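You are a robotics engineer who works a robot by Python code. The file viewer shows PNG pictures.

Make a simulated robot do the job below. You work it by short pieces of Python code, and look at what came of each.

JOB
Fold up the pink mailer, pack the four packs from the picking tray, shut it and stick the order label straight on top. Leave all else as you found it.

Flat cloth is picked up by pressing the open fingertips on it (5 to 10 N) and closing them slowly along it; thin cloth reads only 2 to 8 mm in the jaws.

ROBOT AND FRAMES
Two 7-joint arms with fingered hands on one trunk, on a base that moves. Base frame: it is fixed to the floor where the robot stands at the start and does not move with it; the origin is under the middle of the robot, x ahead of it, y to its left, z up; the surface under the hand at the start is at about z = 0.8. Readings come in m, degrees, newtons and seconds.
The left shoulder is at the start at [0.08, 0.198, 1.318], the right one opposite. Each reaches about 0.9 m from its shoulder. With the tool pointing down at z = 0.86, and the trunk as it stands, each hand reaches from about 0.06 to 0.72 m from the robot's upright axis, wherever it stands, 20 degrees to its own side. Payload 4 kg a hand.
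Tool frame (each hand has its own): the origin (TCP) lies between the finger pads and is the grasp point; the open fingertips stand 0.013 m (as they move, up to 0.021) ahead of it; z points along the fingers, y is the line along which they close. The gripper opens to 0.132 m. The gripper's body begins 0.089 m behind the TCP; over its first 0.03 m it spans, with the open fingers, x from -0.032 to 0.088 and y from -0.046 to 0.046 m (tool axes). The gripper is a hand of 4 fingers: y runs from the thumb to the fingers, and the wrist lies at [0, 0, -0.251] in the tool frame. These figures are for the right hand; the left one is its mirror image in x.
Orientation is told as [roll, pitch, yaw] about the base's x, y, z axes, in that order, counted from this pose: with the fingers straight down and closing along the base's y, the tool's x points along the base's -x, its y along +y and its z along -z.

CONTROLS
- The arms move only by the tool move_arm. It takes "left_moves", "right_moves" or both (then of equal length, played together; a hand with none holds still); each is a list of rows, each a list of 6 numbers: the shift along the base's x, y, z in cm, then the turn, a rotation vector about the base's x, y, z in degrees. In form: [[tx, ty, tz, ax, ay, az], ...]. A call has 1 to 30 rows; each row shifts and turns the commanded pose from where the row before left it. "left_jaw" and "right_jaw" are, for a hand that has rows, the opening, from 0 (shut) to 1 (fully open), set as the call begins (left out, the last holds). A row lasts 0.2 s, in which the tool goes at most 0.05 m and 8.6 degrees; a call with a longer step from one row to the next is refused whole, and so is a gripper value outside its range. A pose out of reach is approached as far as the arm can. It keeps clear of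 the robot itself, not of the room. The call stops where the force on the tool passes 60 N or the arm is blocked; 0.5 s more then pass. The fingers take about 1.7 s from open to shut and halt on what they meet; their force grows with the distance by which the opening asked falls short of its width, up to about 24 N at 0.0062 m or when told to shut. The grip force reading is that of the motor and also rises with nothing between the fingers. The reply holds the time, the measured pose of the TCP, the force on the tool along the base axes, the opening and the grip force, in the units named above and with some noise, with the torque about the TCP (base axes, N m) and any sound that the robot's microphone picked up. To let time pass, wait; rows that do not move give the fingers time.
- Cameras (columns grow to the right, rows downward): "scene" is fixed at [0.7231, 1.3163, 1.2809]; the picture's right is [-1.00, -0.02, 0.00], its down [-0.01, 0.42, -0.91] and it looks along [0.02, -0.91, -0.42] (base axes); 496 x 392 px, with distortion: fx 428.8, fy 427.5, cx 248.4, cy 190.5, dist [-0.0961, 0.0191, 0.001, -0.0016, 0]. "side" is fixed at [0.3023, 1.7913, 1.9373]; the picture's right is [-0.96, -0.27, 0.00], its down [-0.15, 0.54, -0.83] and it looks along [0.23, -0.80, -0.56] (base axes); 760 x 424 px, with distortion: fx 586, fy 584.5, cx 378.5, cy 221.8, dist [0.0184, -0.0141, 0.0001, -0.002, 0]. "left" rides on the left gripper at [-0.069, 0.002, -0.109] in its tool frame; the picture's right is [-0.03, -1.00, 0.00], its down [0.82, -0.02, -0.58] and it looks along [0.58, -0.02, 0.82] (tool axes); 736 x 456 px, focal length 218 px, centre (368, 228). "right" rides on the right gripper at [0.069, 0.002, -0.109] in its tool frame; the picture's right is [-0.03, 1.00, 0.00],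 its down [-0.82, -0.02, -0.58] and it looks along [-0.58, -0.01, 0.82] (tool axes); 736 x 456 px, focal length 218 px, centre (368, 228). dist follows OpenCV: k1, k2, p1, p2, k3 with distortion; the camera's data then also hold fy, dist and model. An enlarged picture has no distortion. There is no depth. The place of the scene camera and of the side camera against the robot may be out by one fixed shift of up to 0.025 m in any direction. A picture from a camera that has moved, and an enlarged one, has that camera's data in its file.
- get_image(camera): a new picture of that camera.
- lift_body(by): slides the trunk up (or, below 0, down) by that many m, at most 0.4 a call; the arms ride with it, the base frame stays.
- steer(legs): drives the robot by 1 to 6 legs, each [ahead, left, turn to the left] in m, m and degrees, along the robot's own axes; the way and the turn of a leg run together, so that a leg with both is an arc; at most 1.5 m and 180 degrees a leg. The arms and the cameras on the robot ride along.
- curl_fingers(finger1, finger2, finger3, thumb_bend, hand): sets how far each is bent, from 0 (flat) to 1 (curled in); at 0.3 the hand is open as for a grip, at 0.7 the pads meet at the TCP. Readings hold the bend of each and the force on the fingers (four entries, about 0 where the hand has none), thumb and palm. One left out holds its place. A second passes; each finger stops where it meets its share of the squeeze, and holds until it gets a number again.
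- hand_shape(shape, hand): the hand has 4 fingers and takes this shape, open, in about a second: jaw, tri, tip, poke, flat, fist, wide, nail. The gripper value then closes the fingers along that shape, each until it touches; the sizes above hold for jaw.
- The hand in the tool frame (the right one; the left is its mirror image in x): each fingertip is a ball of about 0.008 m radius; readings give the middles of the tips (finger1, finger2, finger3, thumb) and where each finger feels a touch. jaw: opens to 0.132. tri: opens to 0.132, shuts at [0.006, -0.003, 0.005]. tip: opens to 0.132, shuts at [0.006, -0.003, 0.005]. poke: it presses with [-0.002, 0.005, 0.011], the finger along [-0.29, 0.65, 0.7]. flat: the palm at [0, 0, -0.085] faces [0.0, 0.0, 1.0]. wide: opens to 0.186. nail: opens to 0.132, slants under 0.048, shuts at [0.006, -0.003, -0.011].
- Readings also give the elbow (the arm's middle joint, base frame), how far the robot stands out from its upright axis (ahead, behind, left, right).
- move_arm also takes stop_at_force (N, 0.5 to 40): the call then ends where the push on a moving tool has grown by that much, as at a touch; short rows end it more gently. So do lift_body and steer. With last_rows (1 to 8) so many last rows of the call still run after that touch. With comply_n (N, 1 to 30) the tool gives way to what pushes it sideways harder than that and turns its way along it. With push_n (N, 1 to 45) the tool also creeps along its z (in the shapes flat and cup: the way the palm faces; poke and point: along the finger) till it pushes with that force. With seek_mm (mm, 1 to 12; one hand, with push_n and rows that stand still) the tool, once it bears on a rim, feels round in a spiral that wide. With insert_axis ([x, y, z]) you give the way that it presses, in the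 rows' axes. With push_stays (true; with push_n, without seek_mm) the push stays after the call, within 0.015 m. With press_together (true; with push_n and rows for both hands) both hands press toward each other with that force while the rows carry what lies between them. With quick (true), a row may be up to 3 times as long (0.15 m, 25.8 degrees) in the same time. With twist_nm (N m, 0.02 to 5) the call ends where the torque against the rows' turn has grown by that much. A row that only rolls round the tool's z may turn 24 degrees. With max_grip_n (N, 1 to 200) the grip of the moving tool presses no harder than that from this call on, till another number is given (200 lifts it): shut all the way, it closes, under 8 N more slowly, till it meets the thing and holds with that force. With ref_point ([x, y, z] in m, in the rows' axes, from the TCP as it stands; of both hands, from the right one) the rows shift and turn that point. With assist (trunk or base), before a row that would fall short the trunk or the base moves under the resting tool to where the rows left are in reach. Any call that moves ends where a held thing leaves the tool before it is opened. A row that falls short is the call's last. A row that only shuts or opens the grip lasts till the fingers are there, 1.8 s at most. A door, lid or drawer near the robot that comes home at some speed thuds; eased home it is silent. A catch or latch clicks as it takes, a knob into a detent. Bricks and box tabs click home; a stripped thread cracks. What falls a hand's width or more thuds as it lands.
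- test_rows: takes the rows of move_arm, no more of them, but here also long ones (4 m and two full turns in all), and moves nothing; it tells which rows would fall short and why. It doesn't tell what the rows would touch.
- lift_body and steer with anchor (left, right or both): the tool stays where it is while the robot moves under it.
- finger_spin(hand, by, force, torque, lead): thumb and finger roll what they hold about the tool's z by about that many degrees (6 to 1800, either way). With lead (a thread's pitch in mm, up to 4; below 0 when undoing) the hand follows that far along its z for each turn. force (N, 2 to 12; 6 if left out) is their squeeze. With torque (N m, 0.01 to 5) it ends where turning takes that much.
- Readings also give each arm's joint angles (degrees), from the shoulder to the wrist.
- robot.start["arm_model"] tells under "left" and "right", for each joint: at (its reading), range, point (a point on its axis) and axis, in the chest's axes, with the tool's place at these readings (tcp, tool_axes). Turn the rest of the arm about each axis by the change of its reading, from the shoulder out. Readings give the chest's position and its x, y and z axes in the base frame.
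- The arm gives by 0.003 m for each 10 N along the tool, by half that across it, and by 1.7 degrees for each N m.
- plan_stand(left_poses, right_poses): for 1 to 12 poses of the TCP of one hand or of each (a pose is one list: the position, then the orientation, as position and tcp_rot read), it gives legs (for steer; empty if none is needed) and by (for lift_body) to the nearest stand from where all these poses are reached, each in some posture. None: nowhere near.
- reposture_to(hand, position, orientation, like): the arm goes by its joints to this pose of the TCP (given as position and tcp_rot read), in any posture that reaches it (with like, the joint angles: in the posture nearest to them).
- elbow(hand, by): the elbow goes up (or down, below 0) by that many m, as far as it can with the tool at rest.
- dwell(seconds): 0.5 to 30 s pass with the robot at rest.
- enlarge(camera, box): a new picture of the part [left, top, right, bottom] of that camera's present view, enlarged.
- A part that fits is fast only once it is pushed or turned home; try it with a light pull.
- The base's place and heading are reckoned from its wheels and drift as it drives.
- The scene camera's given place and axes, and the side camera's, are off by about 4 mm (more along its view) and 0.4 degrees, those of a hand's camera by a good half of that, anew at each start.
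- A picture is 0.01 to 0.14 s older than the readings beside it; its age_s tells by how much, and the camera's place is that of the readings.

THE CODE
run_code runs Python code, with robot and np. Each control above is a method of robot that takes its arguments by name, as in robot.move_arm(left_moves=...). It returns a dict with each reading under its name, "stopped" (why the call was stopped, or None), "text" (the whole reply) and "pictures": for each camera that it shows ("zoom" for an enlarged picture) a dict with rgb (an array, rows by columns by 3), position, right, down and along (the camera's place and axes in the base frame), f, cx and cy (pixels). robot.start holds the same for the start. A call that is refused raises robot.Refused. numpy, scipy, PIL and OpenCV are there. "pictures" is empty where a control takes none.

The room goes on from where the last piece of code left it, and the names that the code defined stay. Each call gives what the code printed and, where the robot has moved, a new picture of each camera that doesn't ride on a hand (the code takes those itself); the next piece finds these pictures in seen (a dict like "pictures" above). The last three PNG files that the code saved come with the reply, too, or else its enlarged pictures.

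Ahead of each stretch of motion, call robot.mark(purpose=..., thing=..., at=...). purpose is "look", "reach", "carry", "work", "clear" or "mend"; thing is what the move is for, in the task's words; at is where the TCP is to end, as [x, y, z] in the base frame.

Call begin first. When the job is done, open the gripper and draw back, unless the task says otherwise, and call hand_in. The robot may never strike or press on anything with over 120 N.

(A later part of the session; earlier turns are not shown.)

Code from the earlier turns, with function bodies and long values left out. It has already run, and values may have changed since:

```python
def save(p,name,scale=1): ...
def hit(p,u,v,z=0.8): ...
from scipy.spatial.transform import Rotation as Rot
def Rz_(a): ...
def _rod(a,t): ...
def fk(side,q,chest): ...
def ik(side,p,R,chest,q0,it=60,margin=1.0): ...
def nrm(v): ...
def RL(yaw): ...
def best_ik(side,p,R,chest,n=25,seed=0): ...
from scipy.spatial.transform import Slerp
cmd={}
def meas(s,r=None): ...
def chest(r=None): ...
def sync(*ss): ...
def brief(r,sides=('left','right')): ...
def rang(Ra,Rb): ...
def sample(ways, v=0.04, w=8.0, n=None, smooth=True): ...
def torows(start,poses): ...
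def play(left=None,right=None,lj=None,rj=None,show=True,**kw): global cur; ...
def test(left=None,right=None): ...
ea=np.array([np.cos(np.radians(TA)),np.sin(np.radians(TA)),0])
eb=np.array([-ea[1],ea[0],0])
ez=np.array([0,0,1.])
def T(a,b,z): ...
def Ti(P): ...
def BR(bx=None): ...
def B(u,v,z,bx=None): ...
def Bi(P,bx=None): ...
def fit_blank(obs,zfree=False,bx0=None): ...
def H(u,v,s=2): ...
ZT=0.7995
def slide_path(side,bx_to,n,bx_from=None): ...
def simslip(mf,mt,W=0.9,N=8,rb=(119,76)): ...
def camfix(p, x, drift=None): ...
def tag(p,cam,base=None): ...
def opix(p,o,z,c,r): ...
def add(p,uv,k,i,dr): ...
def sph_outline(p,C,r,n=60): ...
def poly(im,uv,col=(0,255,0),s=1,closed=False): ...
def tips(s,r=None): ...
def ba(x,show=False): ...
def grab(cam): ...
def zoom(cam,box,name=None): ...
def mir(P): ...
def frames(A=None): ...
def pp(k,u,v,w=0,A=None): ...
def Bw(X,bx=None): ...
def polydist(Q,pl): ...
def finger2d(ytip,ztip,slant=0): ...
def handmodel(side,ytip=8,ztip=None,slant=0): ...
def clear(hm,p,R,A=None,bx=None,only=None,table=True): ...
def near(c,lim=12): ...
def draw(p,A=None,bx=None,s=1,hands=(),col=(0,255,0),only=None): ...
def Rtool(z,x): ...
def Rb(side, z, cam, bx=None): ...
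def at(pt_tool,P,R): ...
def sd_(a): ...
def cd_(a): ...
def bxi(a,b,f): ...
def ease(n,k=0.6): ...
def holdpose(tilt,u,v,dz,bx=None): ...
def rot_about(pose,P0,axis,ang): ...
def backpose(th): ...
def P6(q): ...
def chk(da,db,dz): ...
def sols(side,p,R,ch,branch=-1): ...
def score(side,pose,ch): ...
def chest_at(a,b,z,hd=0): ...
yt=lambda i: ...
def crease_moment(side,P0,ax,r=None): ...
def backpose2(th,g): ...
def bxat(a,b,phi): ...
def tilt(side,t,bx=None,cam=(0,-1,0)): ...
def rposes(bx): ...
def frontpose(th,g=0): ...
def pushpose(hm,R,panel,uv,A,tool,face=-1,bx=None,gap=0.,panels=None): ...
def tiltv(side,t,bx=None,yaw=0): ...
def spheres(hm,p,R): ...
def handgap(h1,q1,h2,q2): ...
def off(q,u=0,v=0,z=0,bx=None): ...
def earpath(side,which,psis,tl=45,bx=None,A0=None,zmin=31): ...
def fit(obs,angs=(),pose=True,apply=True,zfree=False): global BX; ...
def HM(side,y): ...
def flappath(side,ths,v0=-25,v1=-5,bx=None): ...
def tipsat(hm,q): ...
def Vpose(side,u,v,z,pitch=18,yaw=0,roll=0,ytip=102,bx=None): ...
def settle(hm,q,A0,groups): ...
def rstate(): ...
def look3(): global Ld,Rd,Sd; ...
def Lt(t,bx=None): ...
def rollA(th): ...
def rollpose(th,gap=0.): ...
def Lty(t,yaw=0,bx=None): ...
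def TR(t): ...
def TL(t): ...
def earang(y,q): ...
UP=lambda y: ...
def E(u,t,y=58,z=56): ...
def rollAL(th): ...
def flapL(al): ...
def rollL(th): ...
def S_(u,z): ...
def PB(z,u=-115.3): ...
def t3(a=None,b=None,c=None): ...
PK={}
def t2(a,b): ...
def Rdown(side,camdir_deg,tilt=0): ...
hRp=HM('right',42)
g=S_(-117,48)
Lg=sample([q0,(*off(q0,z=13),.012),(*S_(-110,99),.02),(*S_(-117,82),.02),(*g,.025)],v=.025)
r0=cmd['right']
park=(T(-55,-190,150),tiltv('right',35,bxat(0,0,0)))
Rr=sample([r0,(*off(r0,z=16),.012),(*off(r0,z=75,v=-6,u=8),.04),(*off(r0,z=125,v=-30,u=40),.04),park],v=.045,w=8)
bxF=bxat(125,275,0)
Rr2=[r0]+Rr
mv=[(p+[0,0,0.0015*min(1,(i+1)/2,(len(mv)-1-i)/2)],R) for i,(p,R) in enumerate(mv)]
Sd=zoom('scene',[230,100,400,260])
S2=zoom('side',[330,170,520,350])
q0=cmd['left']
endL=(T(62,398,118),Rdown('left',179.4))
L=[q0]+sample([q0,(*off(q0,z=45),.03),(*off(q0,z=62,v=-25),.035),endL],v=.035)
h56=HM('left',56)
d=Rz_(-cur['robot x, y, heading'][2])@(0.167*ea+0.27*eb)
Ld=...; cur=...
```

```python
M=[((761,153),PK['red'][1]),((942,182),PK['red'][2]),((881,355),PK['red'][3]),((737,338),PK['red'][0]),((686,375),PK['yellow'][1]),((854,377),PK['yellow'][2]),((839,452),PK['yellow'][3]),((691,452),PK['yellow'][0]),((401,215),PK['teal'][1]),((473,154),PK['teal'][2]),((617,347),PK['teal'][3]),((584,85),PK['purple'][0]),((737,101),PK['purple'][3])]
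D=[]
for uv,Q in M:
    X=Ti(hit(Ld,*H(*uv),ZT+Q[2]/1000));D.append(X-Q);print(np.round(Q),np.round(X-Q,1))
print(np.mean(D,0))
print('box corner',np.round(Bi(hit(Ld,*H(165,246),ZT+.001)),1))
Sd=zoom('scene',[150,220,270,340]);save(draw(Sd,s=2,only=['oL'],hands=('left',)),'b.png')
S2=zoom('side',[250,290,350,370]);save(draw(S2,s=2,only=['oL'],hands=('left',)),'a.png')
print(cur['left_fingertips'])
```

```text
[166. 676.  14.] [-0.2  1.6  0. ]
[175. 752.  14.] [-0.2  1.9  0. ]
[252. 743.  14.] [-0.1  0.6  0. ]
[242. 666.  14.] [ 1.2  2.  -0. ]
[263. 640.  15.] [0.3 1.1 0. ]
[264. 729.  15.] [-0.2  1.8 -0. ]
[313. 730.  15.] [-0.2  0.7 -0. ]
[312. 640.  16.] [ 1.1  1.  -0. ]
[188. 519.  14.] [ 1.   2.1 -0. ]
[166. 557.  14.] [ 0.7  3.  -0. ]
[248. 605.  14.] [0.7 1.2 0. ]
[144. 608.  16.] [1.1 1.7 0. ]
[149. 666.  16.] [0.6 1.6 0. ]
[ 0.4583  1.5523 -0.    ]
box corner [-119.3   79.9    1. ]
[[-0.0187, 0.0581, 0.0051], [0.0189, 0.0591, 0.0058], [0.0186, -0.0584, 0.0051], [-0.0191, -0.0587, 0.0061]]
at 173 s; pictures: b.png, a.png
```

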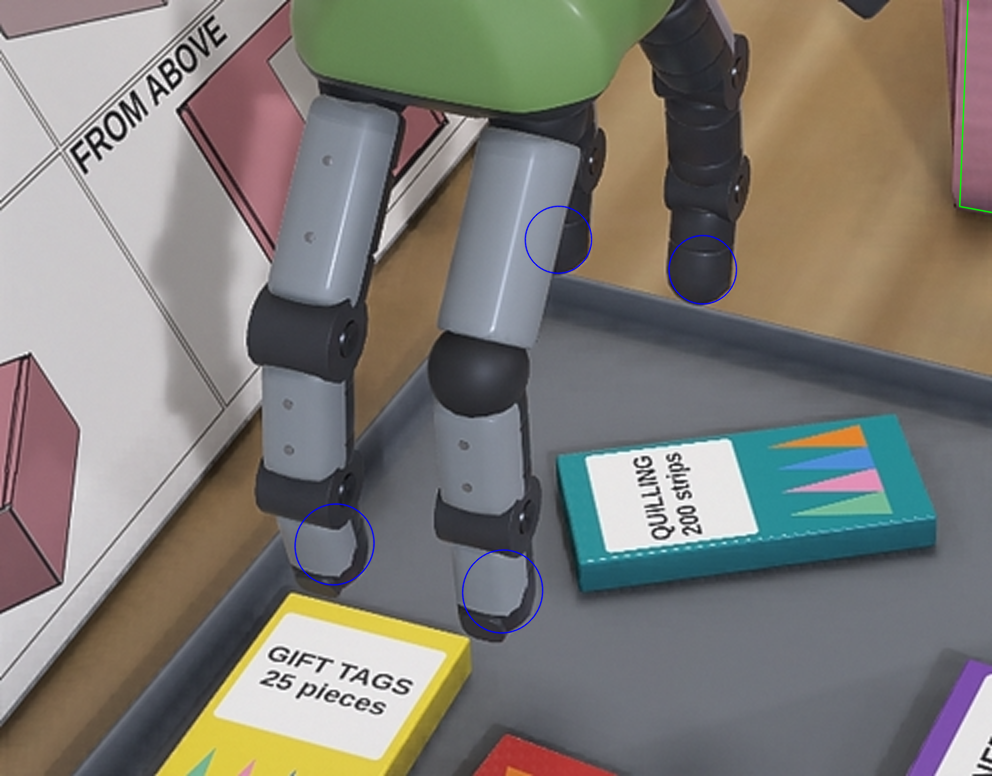

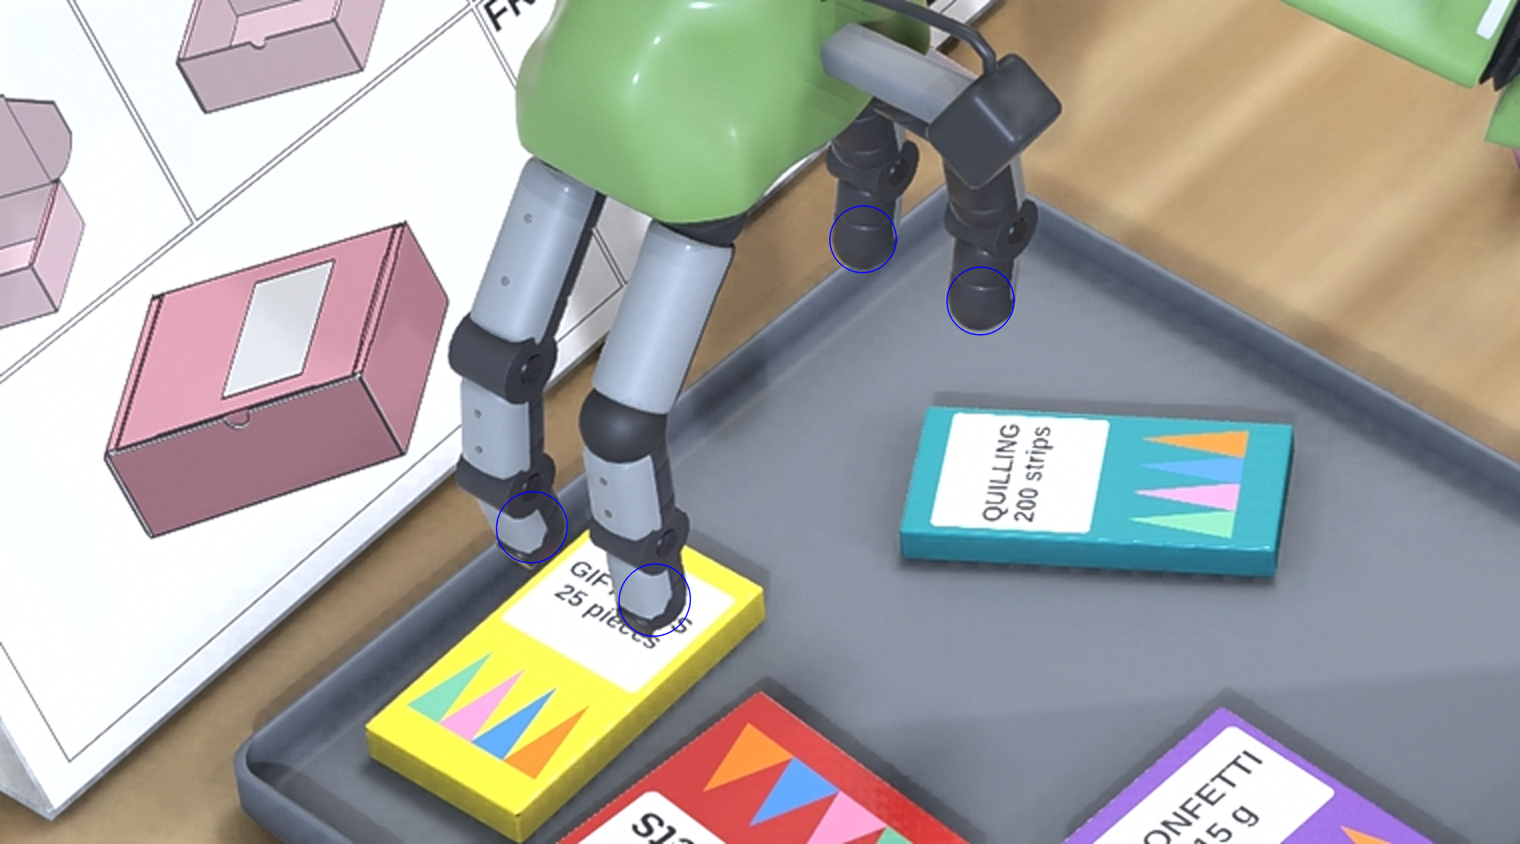

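```python
DR=np.array([0.5,1.5])
PKS={'yellow':(287.9-1.5,684.8-0.7,179.6,89.4,10.3),'red':(208.6,709,173.2-90,76.8,9.1),'purple':(107,640.8,174.6,57.2,11.2),'teal':(218,562.1,210.4,44,9.3)}
def pkpose(k,z): a,b,d,w,hh=PKS[k];return (T(a+DR[0],b+DR[1],z),Rdown('left',d))
def jawv(gap): return (gap+0.5)/186
tg=pkpose('yellow',36)
robot.mark(purpose='reach',thing='gift tags pack',at=[float(x) for x in pkpose('yellow',18)[0]])
play(left=sample([cmd['left'],pkpose('yellow',70),(*tg,.022)],v=.03),lj=jawv(97))
print([np.round(Ti(t),1) for t in tips('left')])
Ld=grab('left');save(Ld,'a.png',2)
```

```text
t=174.5 stopped=None
 left p=[0.8329, 0.8561, 0.8361] rot=[0.2, 0.0, 162.0] F=[-0.9, -0.1, -0.5] M=[0.0, 0.0, 0.01] gap=0.096 fingerF=[0.1, 0.0, 0.2, 0.0, 0.0, 0.1] q=[21, 47, 12, 35, 38, -114, -73]
  left joints allow a turn about the tool's z of: [100.0, -250.0]
  err left [ 1.  -2.   0.6] mm 0.3 deg
[array([270.5, 627.8,  32.4]), array([305.6, 626.9,  32.1]), array([307.3, 741.3,  31.6]), array([269.9, 741.3,  30.6])]
at 174 s; pictures: scene, side, a.png
```

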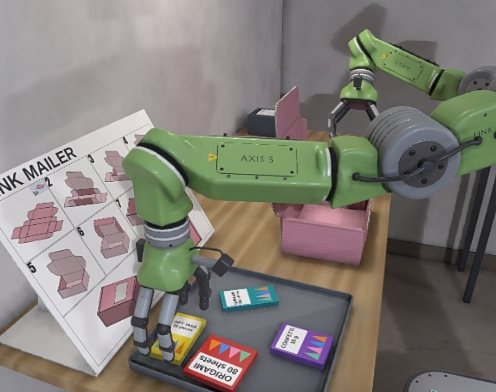

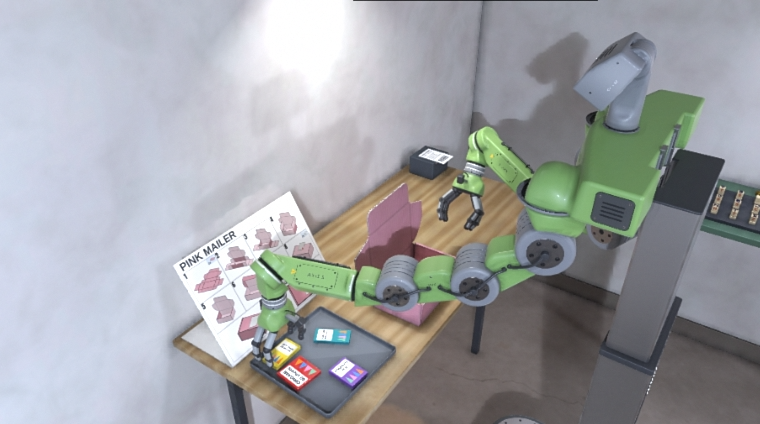

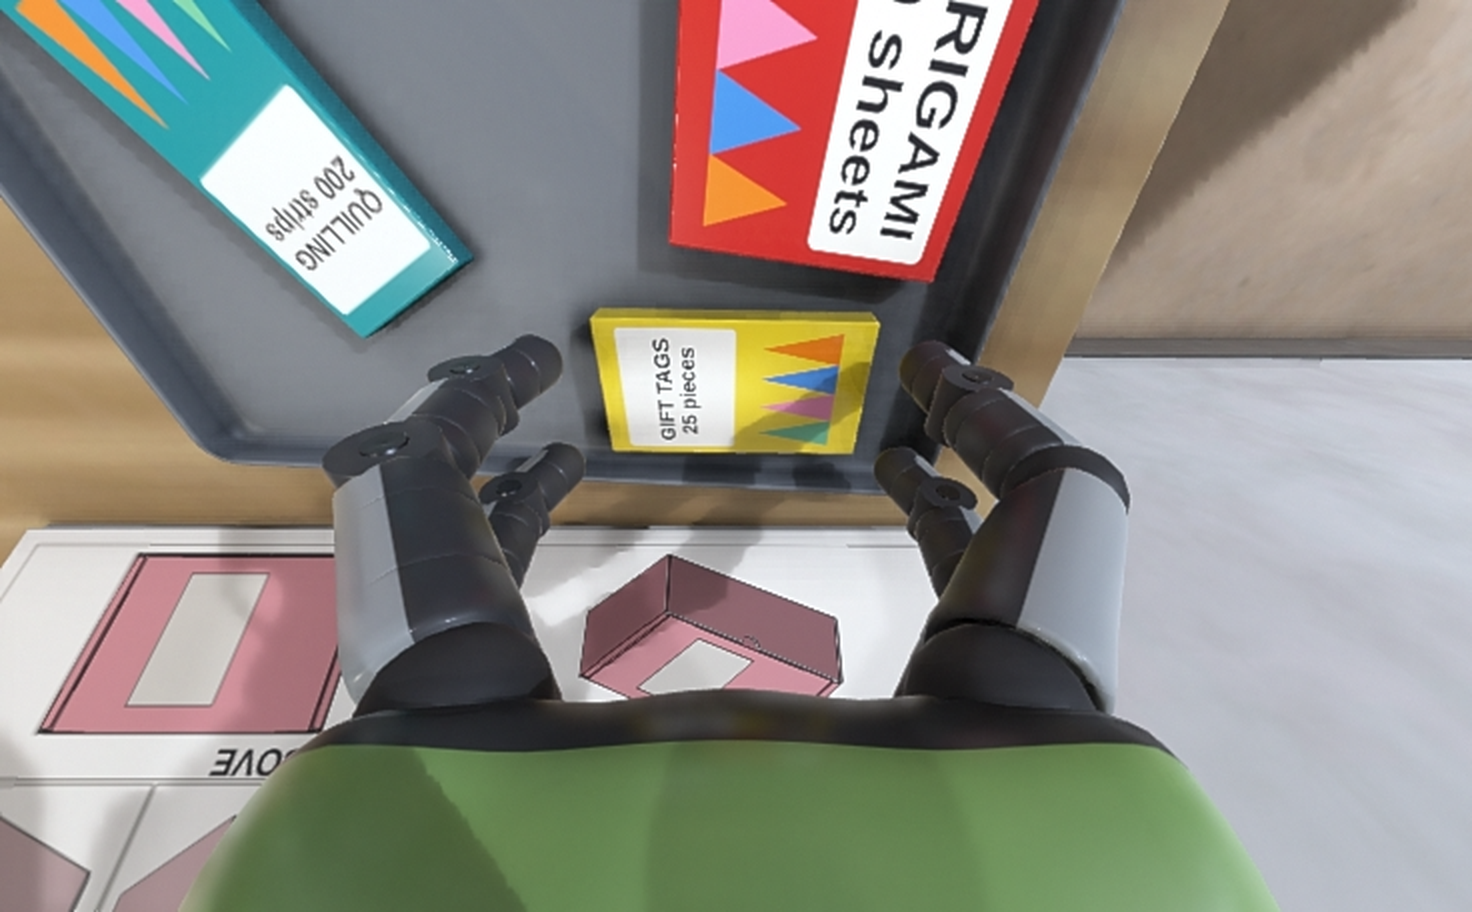

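```python
Y=[Ti(hit(Ld,*H(*uv),ZT+.015)) for uv in((591,319),(880,322),(853,453),(612,451))];print(np.round(Y,1),np.round(np.mean(Y,0),1))
c=np.mean(Y,0);tm=np.mean([Ti(t) for t in tips('left')],0);e=np.array([c[0]-1.0-tm[0],c[1]-0.5-tm[1]]);print(e)
q0=cmd['left'];e=np.clip(e,-3,3);sh=(e[0]*ea+e[1]*eb)/1000
L=[(q0[0]+sh+ez*d/1000,q0[1]) for d in(-7,-13,-16,-19,-21.5)]
play(left=L,stop_at_force=2.5);print([np.round(Ti(t),1) for t in tips('left')])
Sd=zoom('scene',[120,290,240,385]);save(draw(Sd,s=2,only=['oL'],hands=('left',)),'b.png')
```

```text
[[263.5 642.3  15. ]
 [263.7 730.9  15. ]
 [312.9 730.6  15. ]
 [312.7 640.9  15. ]] [288.2 686.2  15. ]
[-1.1487  1.3466]
t=176.2 stopped=stopped in row 5 (left hand): the force on the tool changed by as much as was asked; the commanded pose now lies on the row's line, as far along as the tool got
 left p=[0.8313, 0.8576, 0.8163] rot=[0.2, 0.1, 162.0] F=[-0.2, -1.0, 0.1] M=[0.04, -0.02, 0.06] gap=0.096 fingerF=[0.2, 0.0, 0.5, 0.0, 0.0, 0.1] q=[22, 47, 10, 34, 36, -111, -76]
  left_touch: [None, None, [0.0163, -0.0608, 0.0143], None]
  left joints allow a turn about the tool's z of: [90.0, -250.0]
  stopped in row 5 (left hand): the force on the tool changed by as much as was asked; the commanded pose now lies on the row's line, as far along as the tool got
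  err left [0. 0. 0.] mm 0.0 deg
[array([268.6, 628.8,  12.6]), array([303.6, 627.9,  12.3]), array([305.4, 742.2,  11.8]), array([268. , 742.3,  10.8])]
at 176 s; pictures: scene, side, b.png
```

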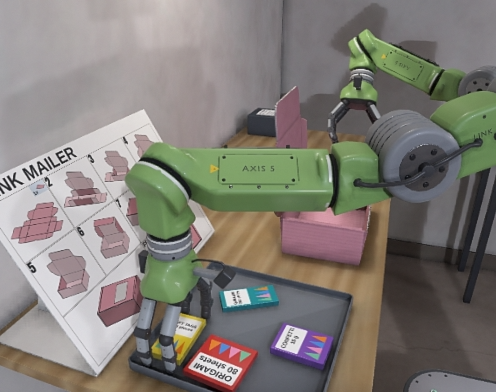

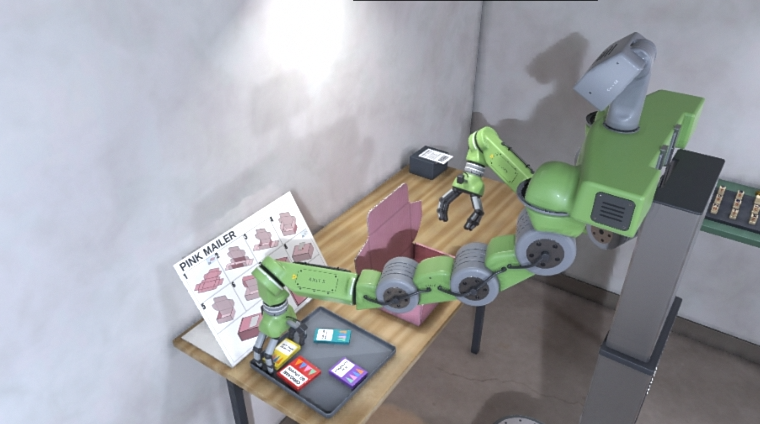

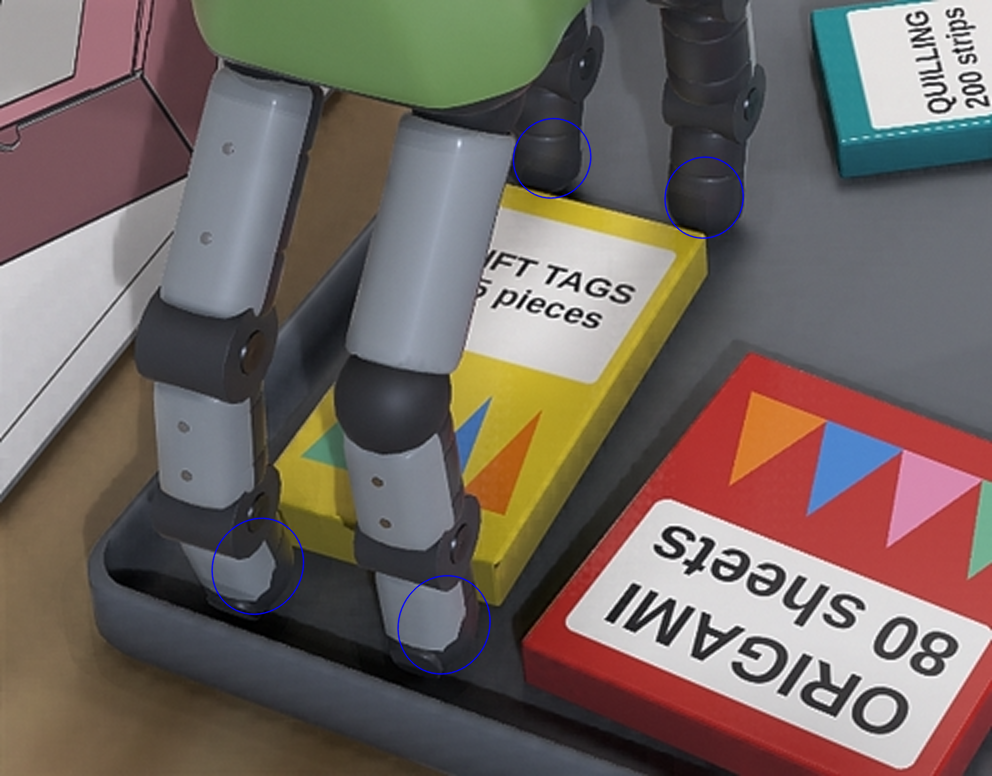

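```python
q0=cmd['left'];q1=(q0[0]+ez*0.0006,q0[1])
play(left=[q1,q1,q1,q1,q1],lj=jawv(70),max_grip_n=14);print(cur['left_finger_force'],[np.round(Ti(t),1) for t in tips('left')])
```

```text
t=178.5 stopped=None
 left p=[0.8317, 0.8582, 0.8191] rot=[0.2, 0.1, 162.0] F=[0.4, -0.2, 0.0] M=[-0.02, 0.03, 0.01] gap=0.084 fingerF=[11.5, 11.8, 12.2, 0.1, 11.1, 0.0] q=[22, 47, 10, 34, 36, -111, -75]
  left_mean force: [0.07, 0.09, 0.13]
  left_touch: [[-0.0183, 0.0443, 0.0048], [0.0184, 0.0439, 0.0058], [0.0181, -0.0464, 0.0055], [-0.0195, -0.046, 0.0046]]
  right_mean force: [-0.27, 0.15, -0.03]
  left joints allow a turn about the tool's z of: [90.0, -250.0]
  err left [0.4 0.6 2.2] mm 0.0 deg
14.2 [array([267.6, 636. ,  14.5]), array([303.9, 636.5,  15. ]), array([304.9, 736.4,  14.5]), array([268.4, 737. ,  15.1])]
at 178 s; pictures: scene, side
```

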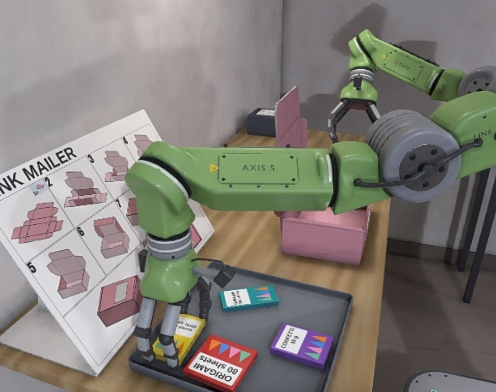

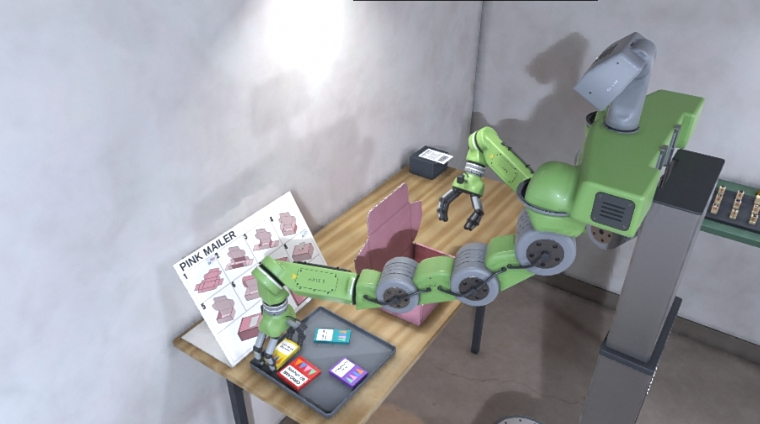

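```python
Sd=zoom('scene',[130,305,215,375]);save(draw(Sd,s=2,only=['oL'],hands=('left',)),'b.png')
Ld=zoom('left',[250,130,480,260]);save(draw(Ld,s=2,only=['oL'],hands=('left',)),'a.png')
```

```text
at 178 s; pictures: b.png, a.png
```

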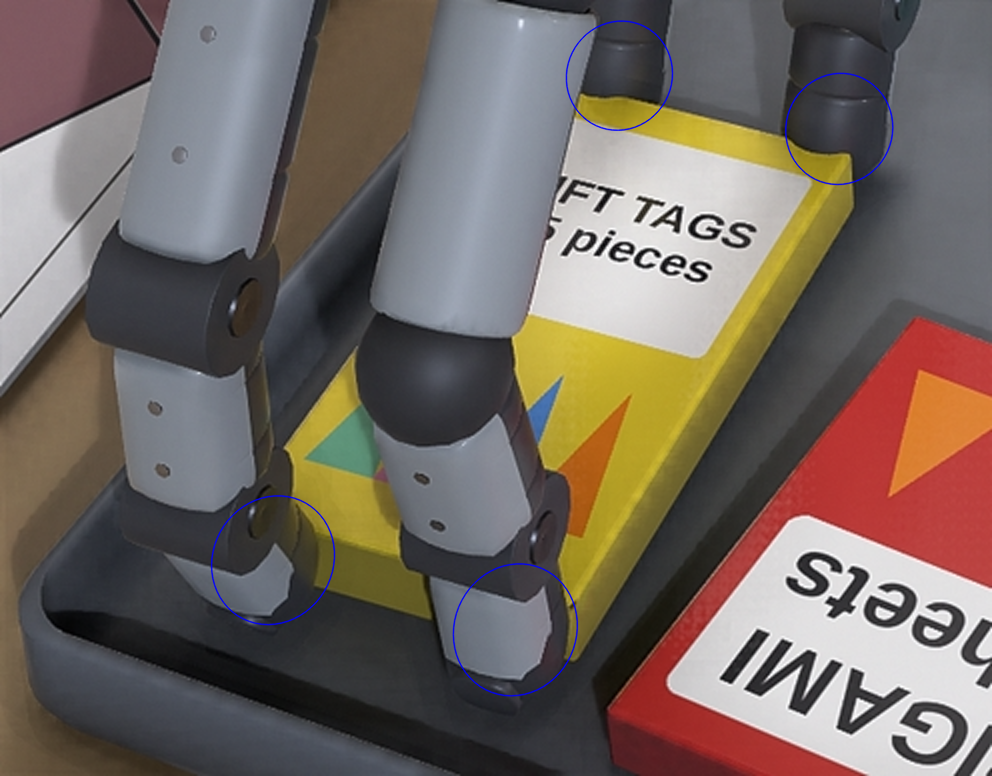

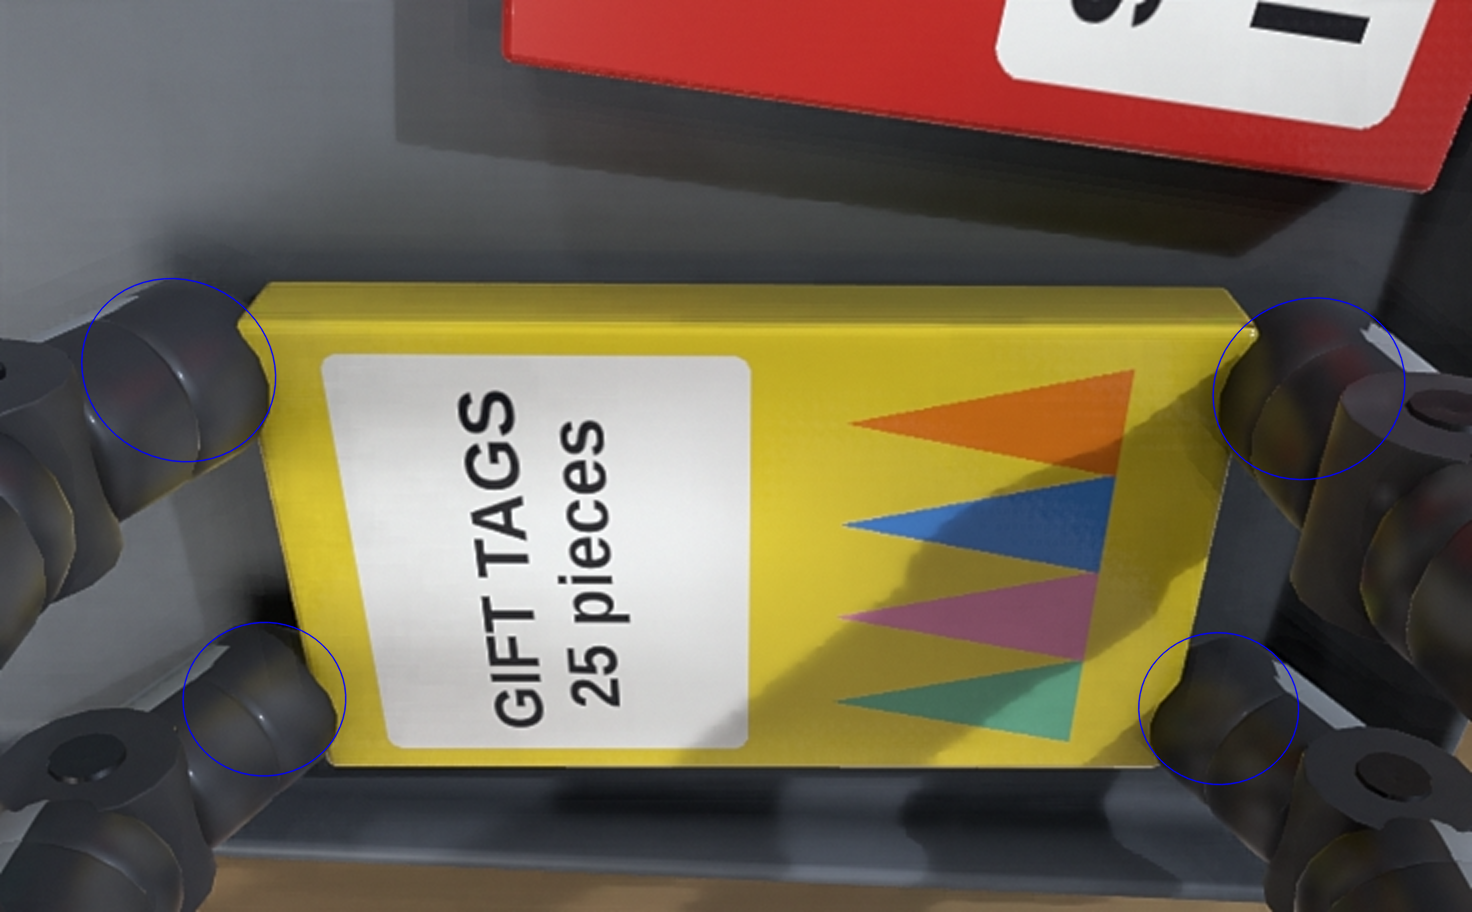

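```python
def carry_path(q0,zplace,u=0,v=6,R1=None):
    R1=Lt(0) if R1 is None else R1;a0,b0,z0=Ti(q0[0]);sl=Slerp([0,1],Rot.from_matrix([q0[1],R1]))
    w=[q0,(T(a0,b0,z0+12),q0[1],.012),(T(a0+(135-a0)*0.25,b0-15,62),sl(.15).as_matrix(),.035),(T(135+(a0-135)*0.1,min(b0-45,520),108),sl(.7).as_matrix(),.048),(B(-75,v-4,110),R1,.048),(B(-12+u,v,88),R1,.04),(B(u,v,zplace+9),R1,.03)]
    return sample(w,v=.045,w=8)
def chk_path(L,y):
    hm=HM('left',y);c=[min(clear(hm,*q,table=False).items(),key=lambda kv:kv[1][0]) for q in L];print([(k,v[0]) for k,v in c if v[0]<25])
L=carry_path(cmd['left'],17.4);chk_path(L,52);r=test(left=L)
if 'every row' in r['text']:
    robot.mark(purpose='carry',thing='gift tags pack',at=[float(x) for x in B(0,6,17.4)])
    play(left=L);Ld=grab('left');save(draw(Ld,s=2,only=['base','iL','iR','front']),'a.png')
```

```text
[('sL', 17.7), ('sL', 15.2), ('base', 10.4)]
every row is in reach
left fingertips at the last pose, as now bent (base frame): [[0.528, 0.472, 0.823], [0.563, 0.462, 0.823], [0.592, 0.558, 0.823], [0.557, 0.568, 0.823]]
t=182.9 stopped=None
 left p=[0.5601, 0.5128, 0.8267] rot=[-0.6, 0.1, 163.1] F=[0.6, -0.8, -0.3] M=[0.01, 0.02, -0.01] gap=0.084 fingerF=[11.4, 11.7, 12.2, 0.0, 10.8, 0.1] q=[-26, -7, 62, 47, 46, -130, -16]
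  left_touch: [[-0.0173, 0.0452, 0.0052], [0.0183, 0.044, 0.0047], [0.0179, -0.0462, 0.0049], [-0.0192, -0.0446, 0.0049]]
  left joints allow a turn about the tool's z of: [170.0, -200.0]
  err left [-0.6  0.2  0.8] mm 0.7 deg
at 183 s; pictures: scene, side, a.png
```

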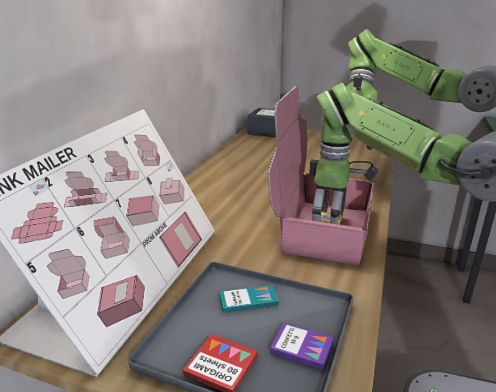

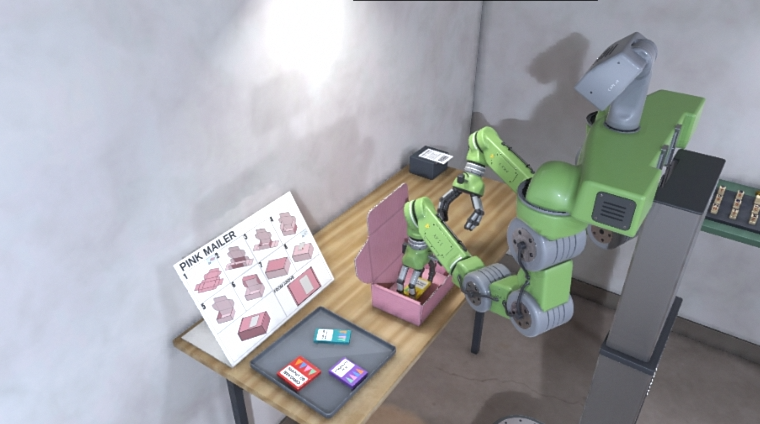

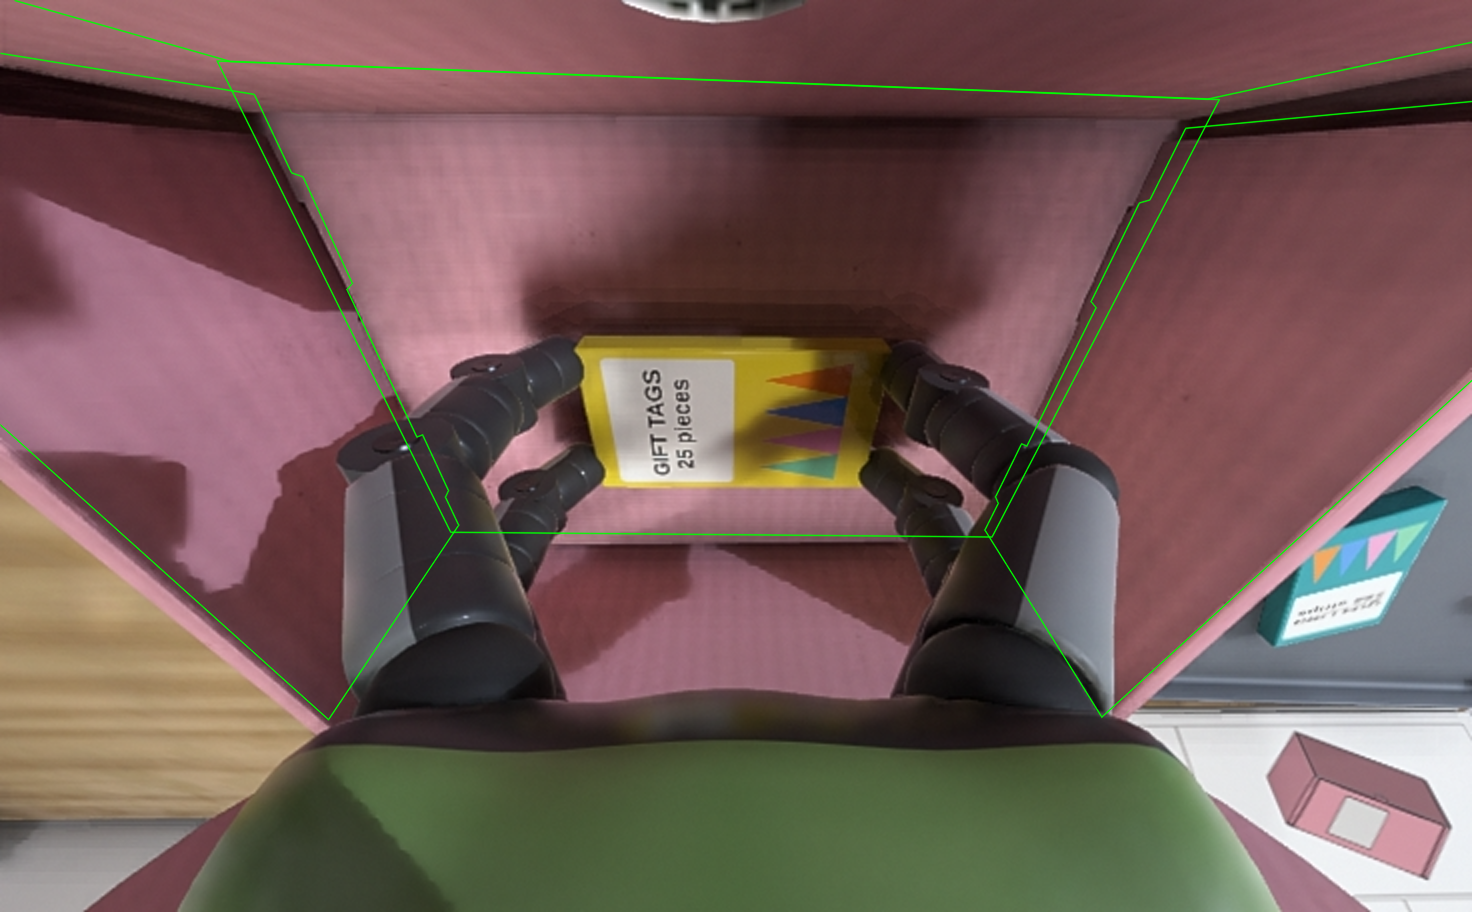

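```python
def setdown(dz):
    q0=cmd['left'];n=int(np.ceil(dz/3.5));play(left=[(q0[0]-ez*d/1000,q0[1]) for d in np.linspace(0,dz,n+1)[1:]],stop_at_force=2.5,show=False)
    print('set',cur['stopped'] is not None,np.round(Bi(meas('left')[0]),1),cur['left_wrist_force'])
setdown(13)
PKS['red']=(208.6,709,263.2,76.8,9.1)
def fetch_path(q0,k,z=36):
    tg=pkpose(k,z);a1,b1,_=Ti(tg[0]);sl=Slerp([0,1],Rot.from_matrix([q0[1],tg[1]]));u,v,z0=Bi(q0[0])
    w=[q0,(B(u,v,z0+22),q0[1],.025),(B(u-12,v-2,88),q0[1],.04),(B(-75,v-8,110),sl(.05).as_matrix(),.048),(T(130+(a1-130)*0.15,min(b1-45,520),106),sl(.5).as_matrix(),.048),(T(a1+(130-a1)*0.12,b1-10,68),sl(.93).as_matrix(),.045),(*tg,.028)]
    return sample(w,v=.045,w=8.3)
q0=cmd['left'];L=fetch_path(q0,'red');chk_path(L,57);r=test(left=L)
if 'every row' in r['text']:
    robot.mark(purpose='clear',thing='gift tags pack',at=[float(x) for x in L[1][0]])
    play(left=[q0,q0]+L[:2],lj=jawv(99),show=False);print(cur['stopped'],cur['left_finger forces'])
    robot.mark(purpose='reach',thing='origami pack',at=[float(x) for x in pkpose('red',17)[0]])
    play(left=L[2:],lj=jawv(90));print([np.round(Ti(t),1) for t in tips('left')])
    Ld=grab('left');save(Ld,'a.png',2)
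```

```text
set True [-1.8  5.3 18.9] [0.3, 0.4, -1.1]
[('base', 24.8), ('iL', 17.9), ('sL', 21.5), ('sL', 17.8), ('sL', 14.7), ('dL', 18.5)]
every row is in reach
left fingertips at the last pose, as now bent (base frame): [[0.802, 0.868, 0.831], [0.817, 0.901, 0.831], [0.726, 0.942, 0.83], [0.71, 0.908, 0.83]]
None [0.0, 0.0, 0.0, 0.0, 0.1, 0.0]
t=190.6 stopped=None
 left p=[0.7645, 0.9065, 0.8342] rot=[0.2, -0.3, -114.2] F=[0.7, 0.3, -0.3] M=[0.04, -0.02, -0.03] gap=0.089 fingerF=[0.0, 0.0, 0.0, 0.0, 0.0, 0.1] q=[27, 18, 53, 25, 40, -118, 6]
  left joints allow a turn about the tool's z of: [190.0, -170.0]
  err left [-0.5  1.5 -1.3] mm 0.4 deg
[array([259.2, 687.6,  29.4]), array([262.9, 723.5,  28.8]), array([158.2, 735.9,  27.8]), array([153. , 699.7,  28.6])]
at 191 s; pictures: scene, side, a.png
```

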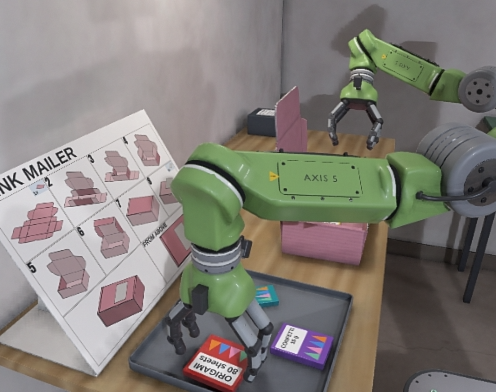

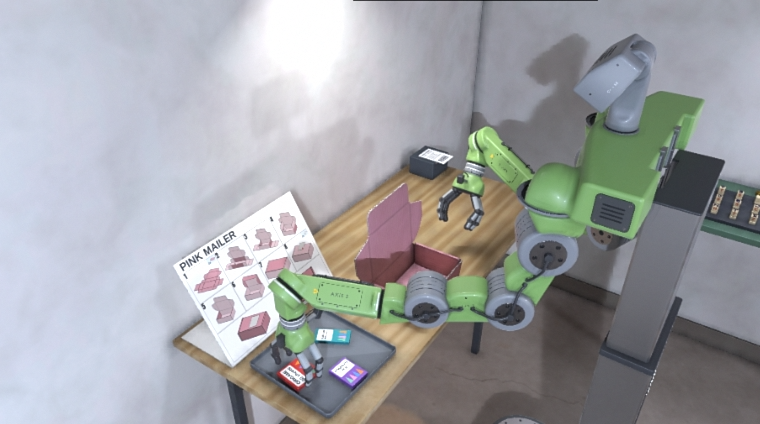

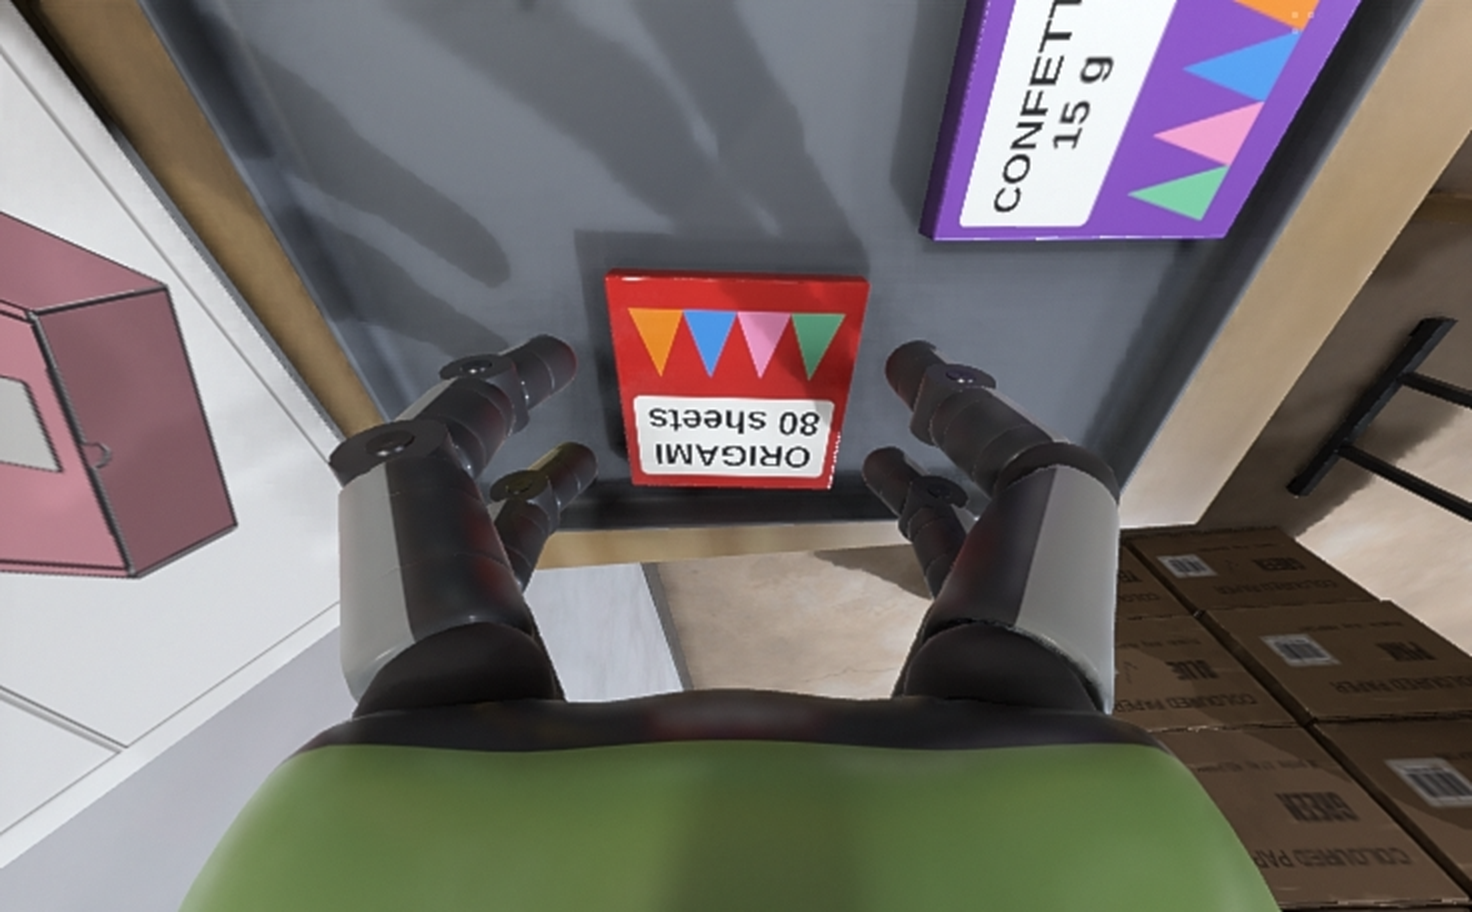

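```python
def grasp(k):
    q0=cmd['left'];z=Ti(meas('left')[0])[2]
    ds=[z-24,z-20.5,z-17.5,z-14.5]
    play(left=[(q0[0]-ez*d/1000,q0[1]) for d in ds],stop_at_force=2.5,show=False);print('touch',cur['stopped'] is not None,np.round(Ti(meas('left')[0]),1),cur['left_wrist_force'],cur['left_finger forces'])
    q0=cmd['left'];q1=(q0[0]-ez*0.0008,q0[1])
    play(left=[q1]*5,lj=jawv(PKS[k][3]-20),max_grip_n=14);print(cur['left_finger_force'],[np.round(Ti(t),1) for t in tips('left')])
grasp('red')
Ld=zoom('left',[250,110,480,270]);save(draw(Ld,s=1.5,only=['oL'],hands=('left',)),'a.png')
```

```text
touch True [209.  709.2  18.9] [-0.7, 0.0, 1.0] [0.0, 0.0, 0.6, 0.1, 0.1, 0.0]
t=194.2 stopped=None
 left p=[0.765, 0.9042, 0.8182] rot=[0.1, -0.2, -114.2] F=[-0.8, 0.3, 2.0] M=[0.08, 0.03, -0.03] gap=0.072 fingerF=[10.7, 10.5, 12.5, 0.0, 10.0, 0.0] q=[27, 19, 49, 27, 39, -116, 6]
  left_mean force: [-0.78, 0.34, 2.23]
  left_touch: [[-0.018, 0.0368, 0.0043], [0.017, 0.0368, 0.0055], [0.0189, -0.0409, 0.0051], [-0.0194, -0.0407, 0.0053]]
  right_mean force: [0.1, 0.34, 0.16]
  left joints allow a turn about the tool's z of: [180.0, -170.0]
  err left [0.5 0.4 0.6] mm 0.0 deg
14.2 [array([250.4, 685.9,  14.1]), array([253.1, 721.4,  14. ]), array([166.7, 732.7,  13.4]), array([162.6, 696. ,  13.9])]
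at 194 s; pictures: scene, side, a.png
```

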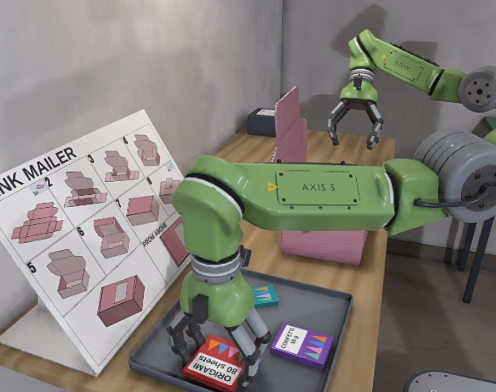

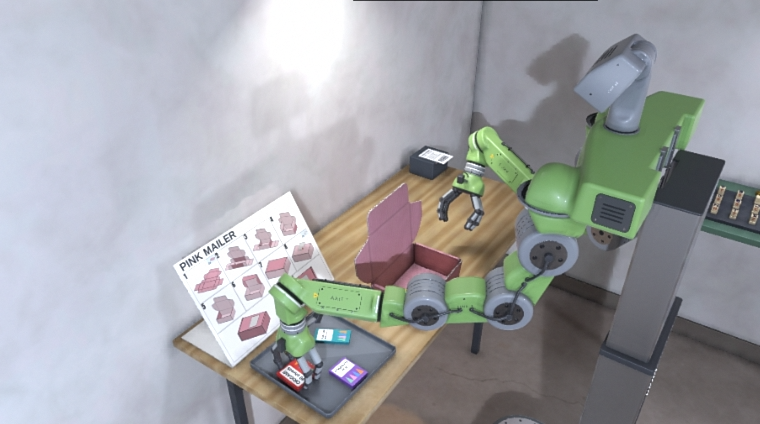

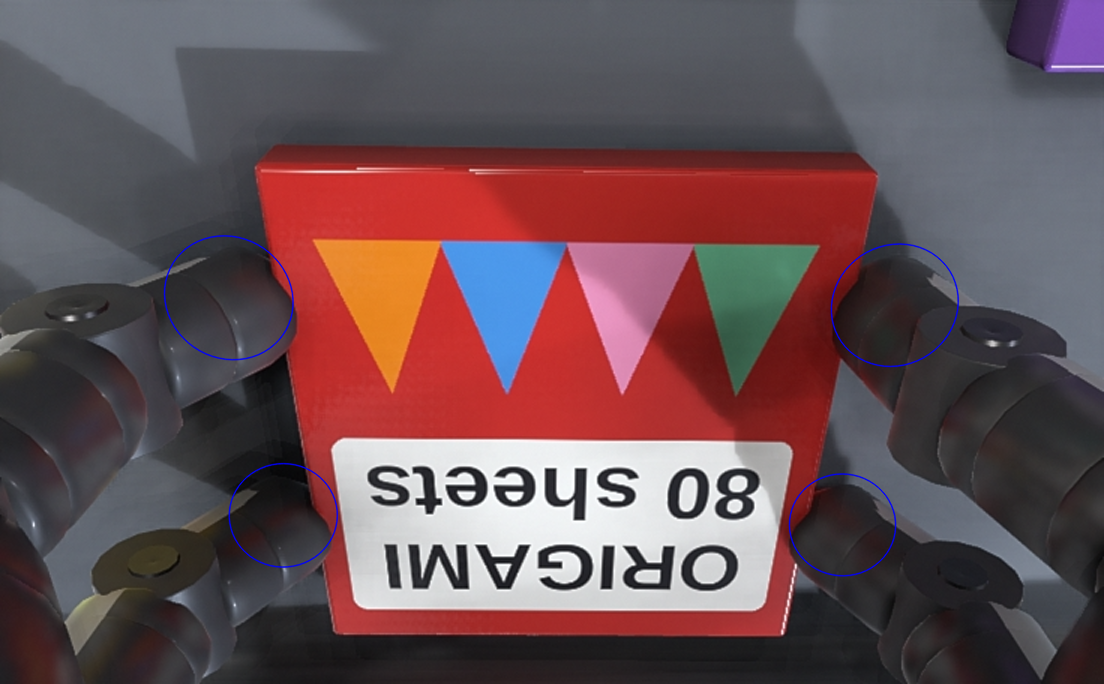

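```python
def place_and_fetch(k,name,zplace,nxt,nname,y):
    L=carry_path(cmd['left'],zplace,u=0,v=7);chk_path(L,y);r=test(left=L)
    if 'every row' not in r['text']: return
    robot.mark(purpose='carry',thing=name,at=[float(x) for x in B(0,7,zplace)])
    play(left=L,show=False);print('carry',cur['stopped'],cur['left_finger forces'],cur.get('heard'))
    if cur['stopped'] or min(cur['left_finger forces'][i] for i in(0,1,2,4))<3: return
    setdown(13);save(zoom('left',[200,100,540,290]),'b.png')
    if nxt is None: return
    q0=cmd['left'];L=fetch_path(q0,nxt);chk_path(L,y+6);r=test(left=L)
    if 'every row' not in r['text']: return
    robot.mark(purpose='clear',thing=name,at=[float(x) for x in L[1][0]])
    play(left=[q0,q0]+L[:2],lj=jawv(PKS[k][3]+10),show=False);print(cur['stopped'],cur['left_finger forces'],cur.get('heard'));save(grab('left'),'c.png')
    robot.mark(purpose='reach',thing=nname,at=[float(x) for x in pkpose(nxt,18)[0]])
    play(left=L[2:],lj=jawv(PKS[nxt][3]+13));print([np.round(Ti(t),1) for t in tips('left')])
    save(grab('left'),'a.png',2)
place_and_fetch('red','origami pack',27.3,'purple','confetti pack',46)
```

```text
[('sL', 22.1), ('sL', 22.0), ('sL', 21.5), ('sL', 20.1), ('base', 20.3)]
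every row is in reach
left fingertips at the last pose, as now bent (base frame): [[0.532, 0.477, 0.831], [0.566, 0.467, 0.831], [0.592, 0.55, 0.831], [0.557, 0.561, 0.831]]
carry None [10.5, 10.1, 10.9, 0.0, 9.8, 0.0] None
set True [-2.2  9.5 28.7] [0.0, 0.5, -0.8]
[('sL', 14.7), ('sL', 18.8)]
every row is in reach
left fingertips at the last pose, as now bent (base frame): [[0.612, 0.837, 0.83], [0.645, 0.824, 0.83], [0.679, 0.904, 0.83], [0.645, 0.918, 0.83]]
None [0.1, 0.0, 0.0, 0.0, 0.0, 0.0] None
t=204.4 stopped=None
 left p=[0.643, 0.8686, 0.8331] rot=[0.0, -0.1, 157.1] F=[-0.2, 0.9, 0.0] M=[-0.03, -0.01, 0.01] gap=0.070 fingerF=[0.1, 0.0, 0.0, 0.0, 0.0, 0.0] q=[24, -18, 70, 55, 51, -135, -69]
  left joints allow a turn about the tool's z of: [120.0, -250.0]
  err left [-4.7 -1.6 -2.4] mm 0.2 deg
[array([ 82.8, 598.5,  28.7]), array([117.3, 594.9,  29. ]), array([125.9, 680.6,  29.1]), array([ 88.1, 684.3,  28.6])]
at 204 s; pictures: scene, side, b.png, c.png, a.png
```

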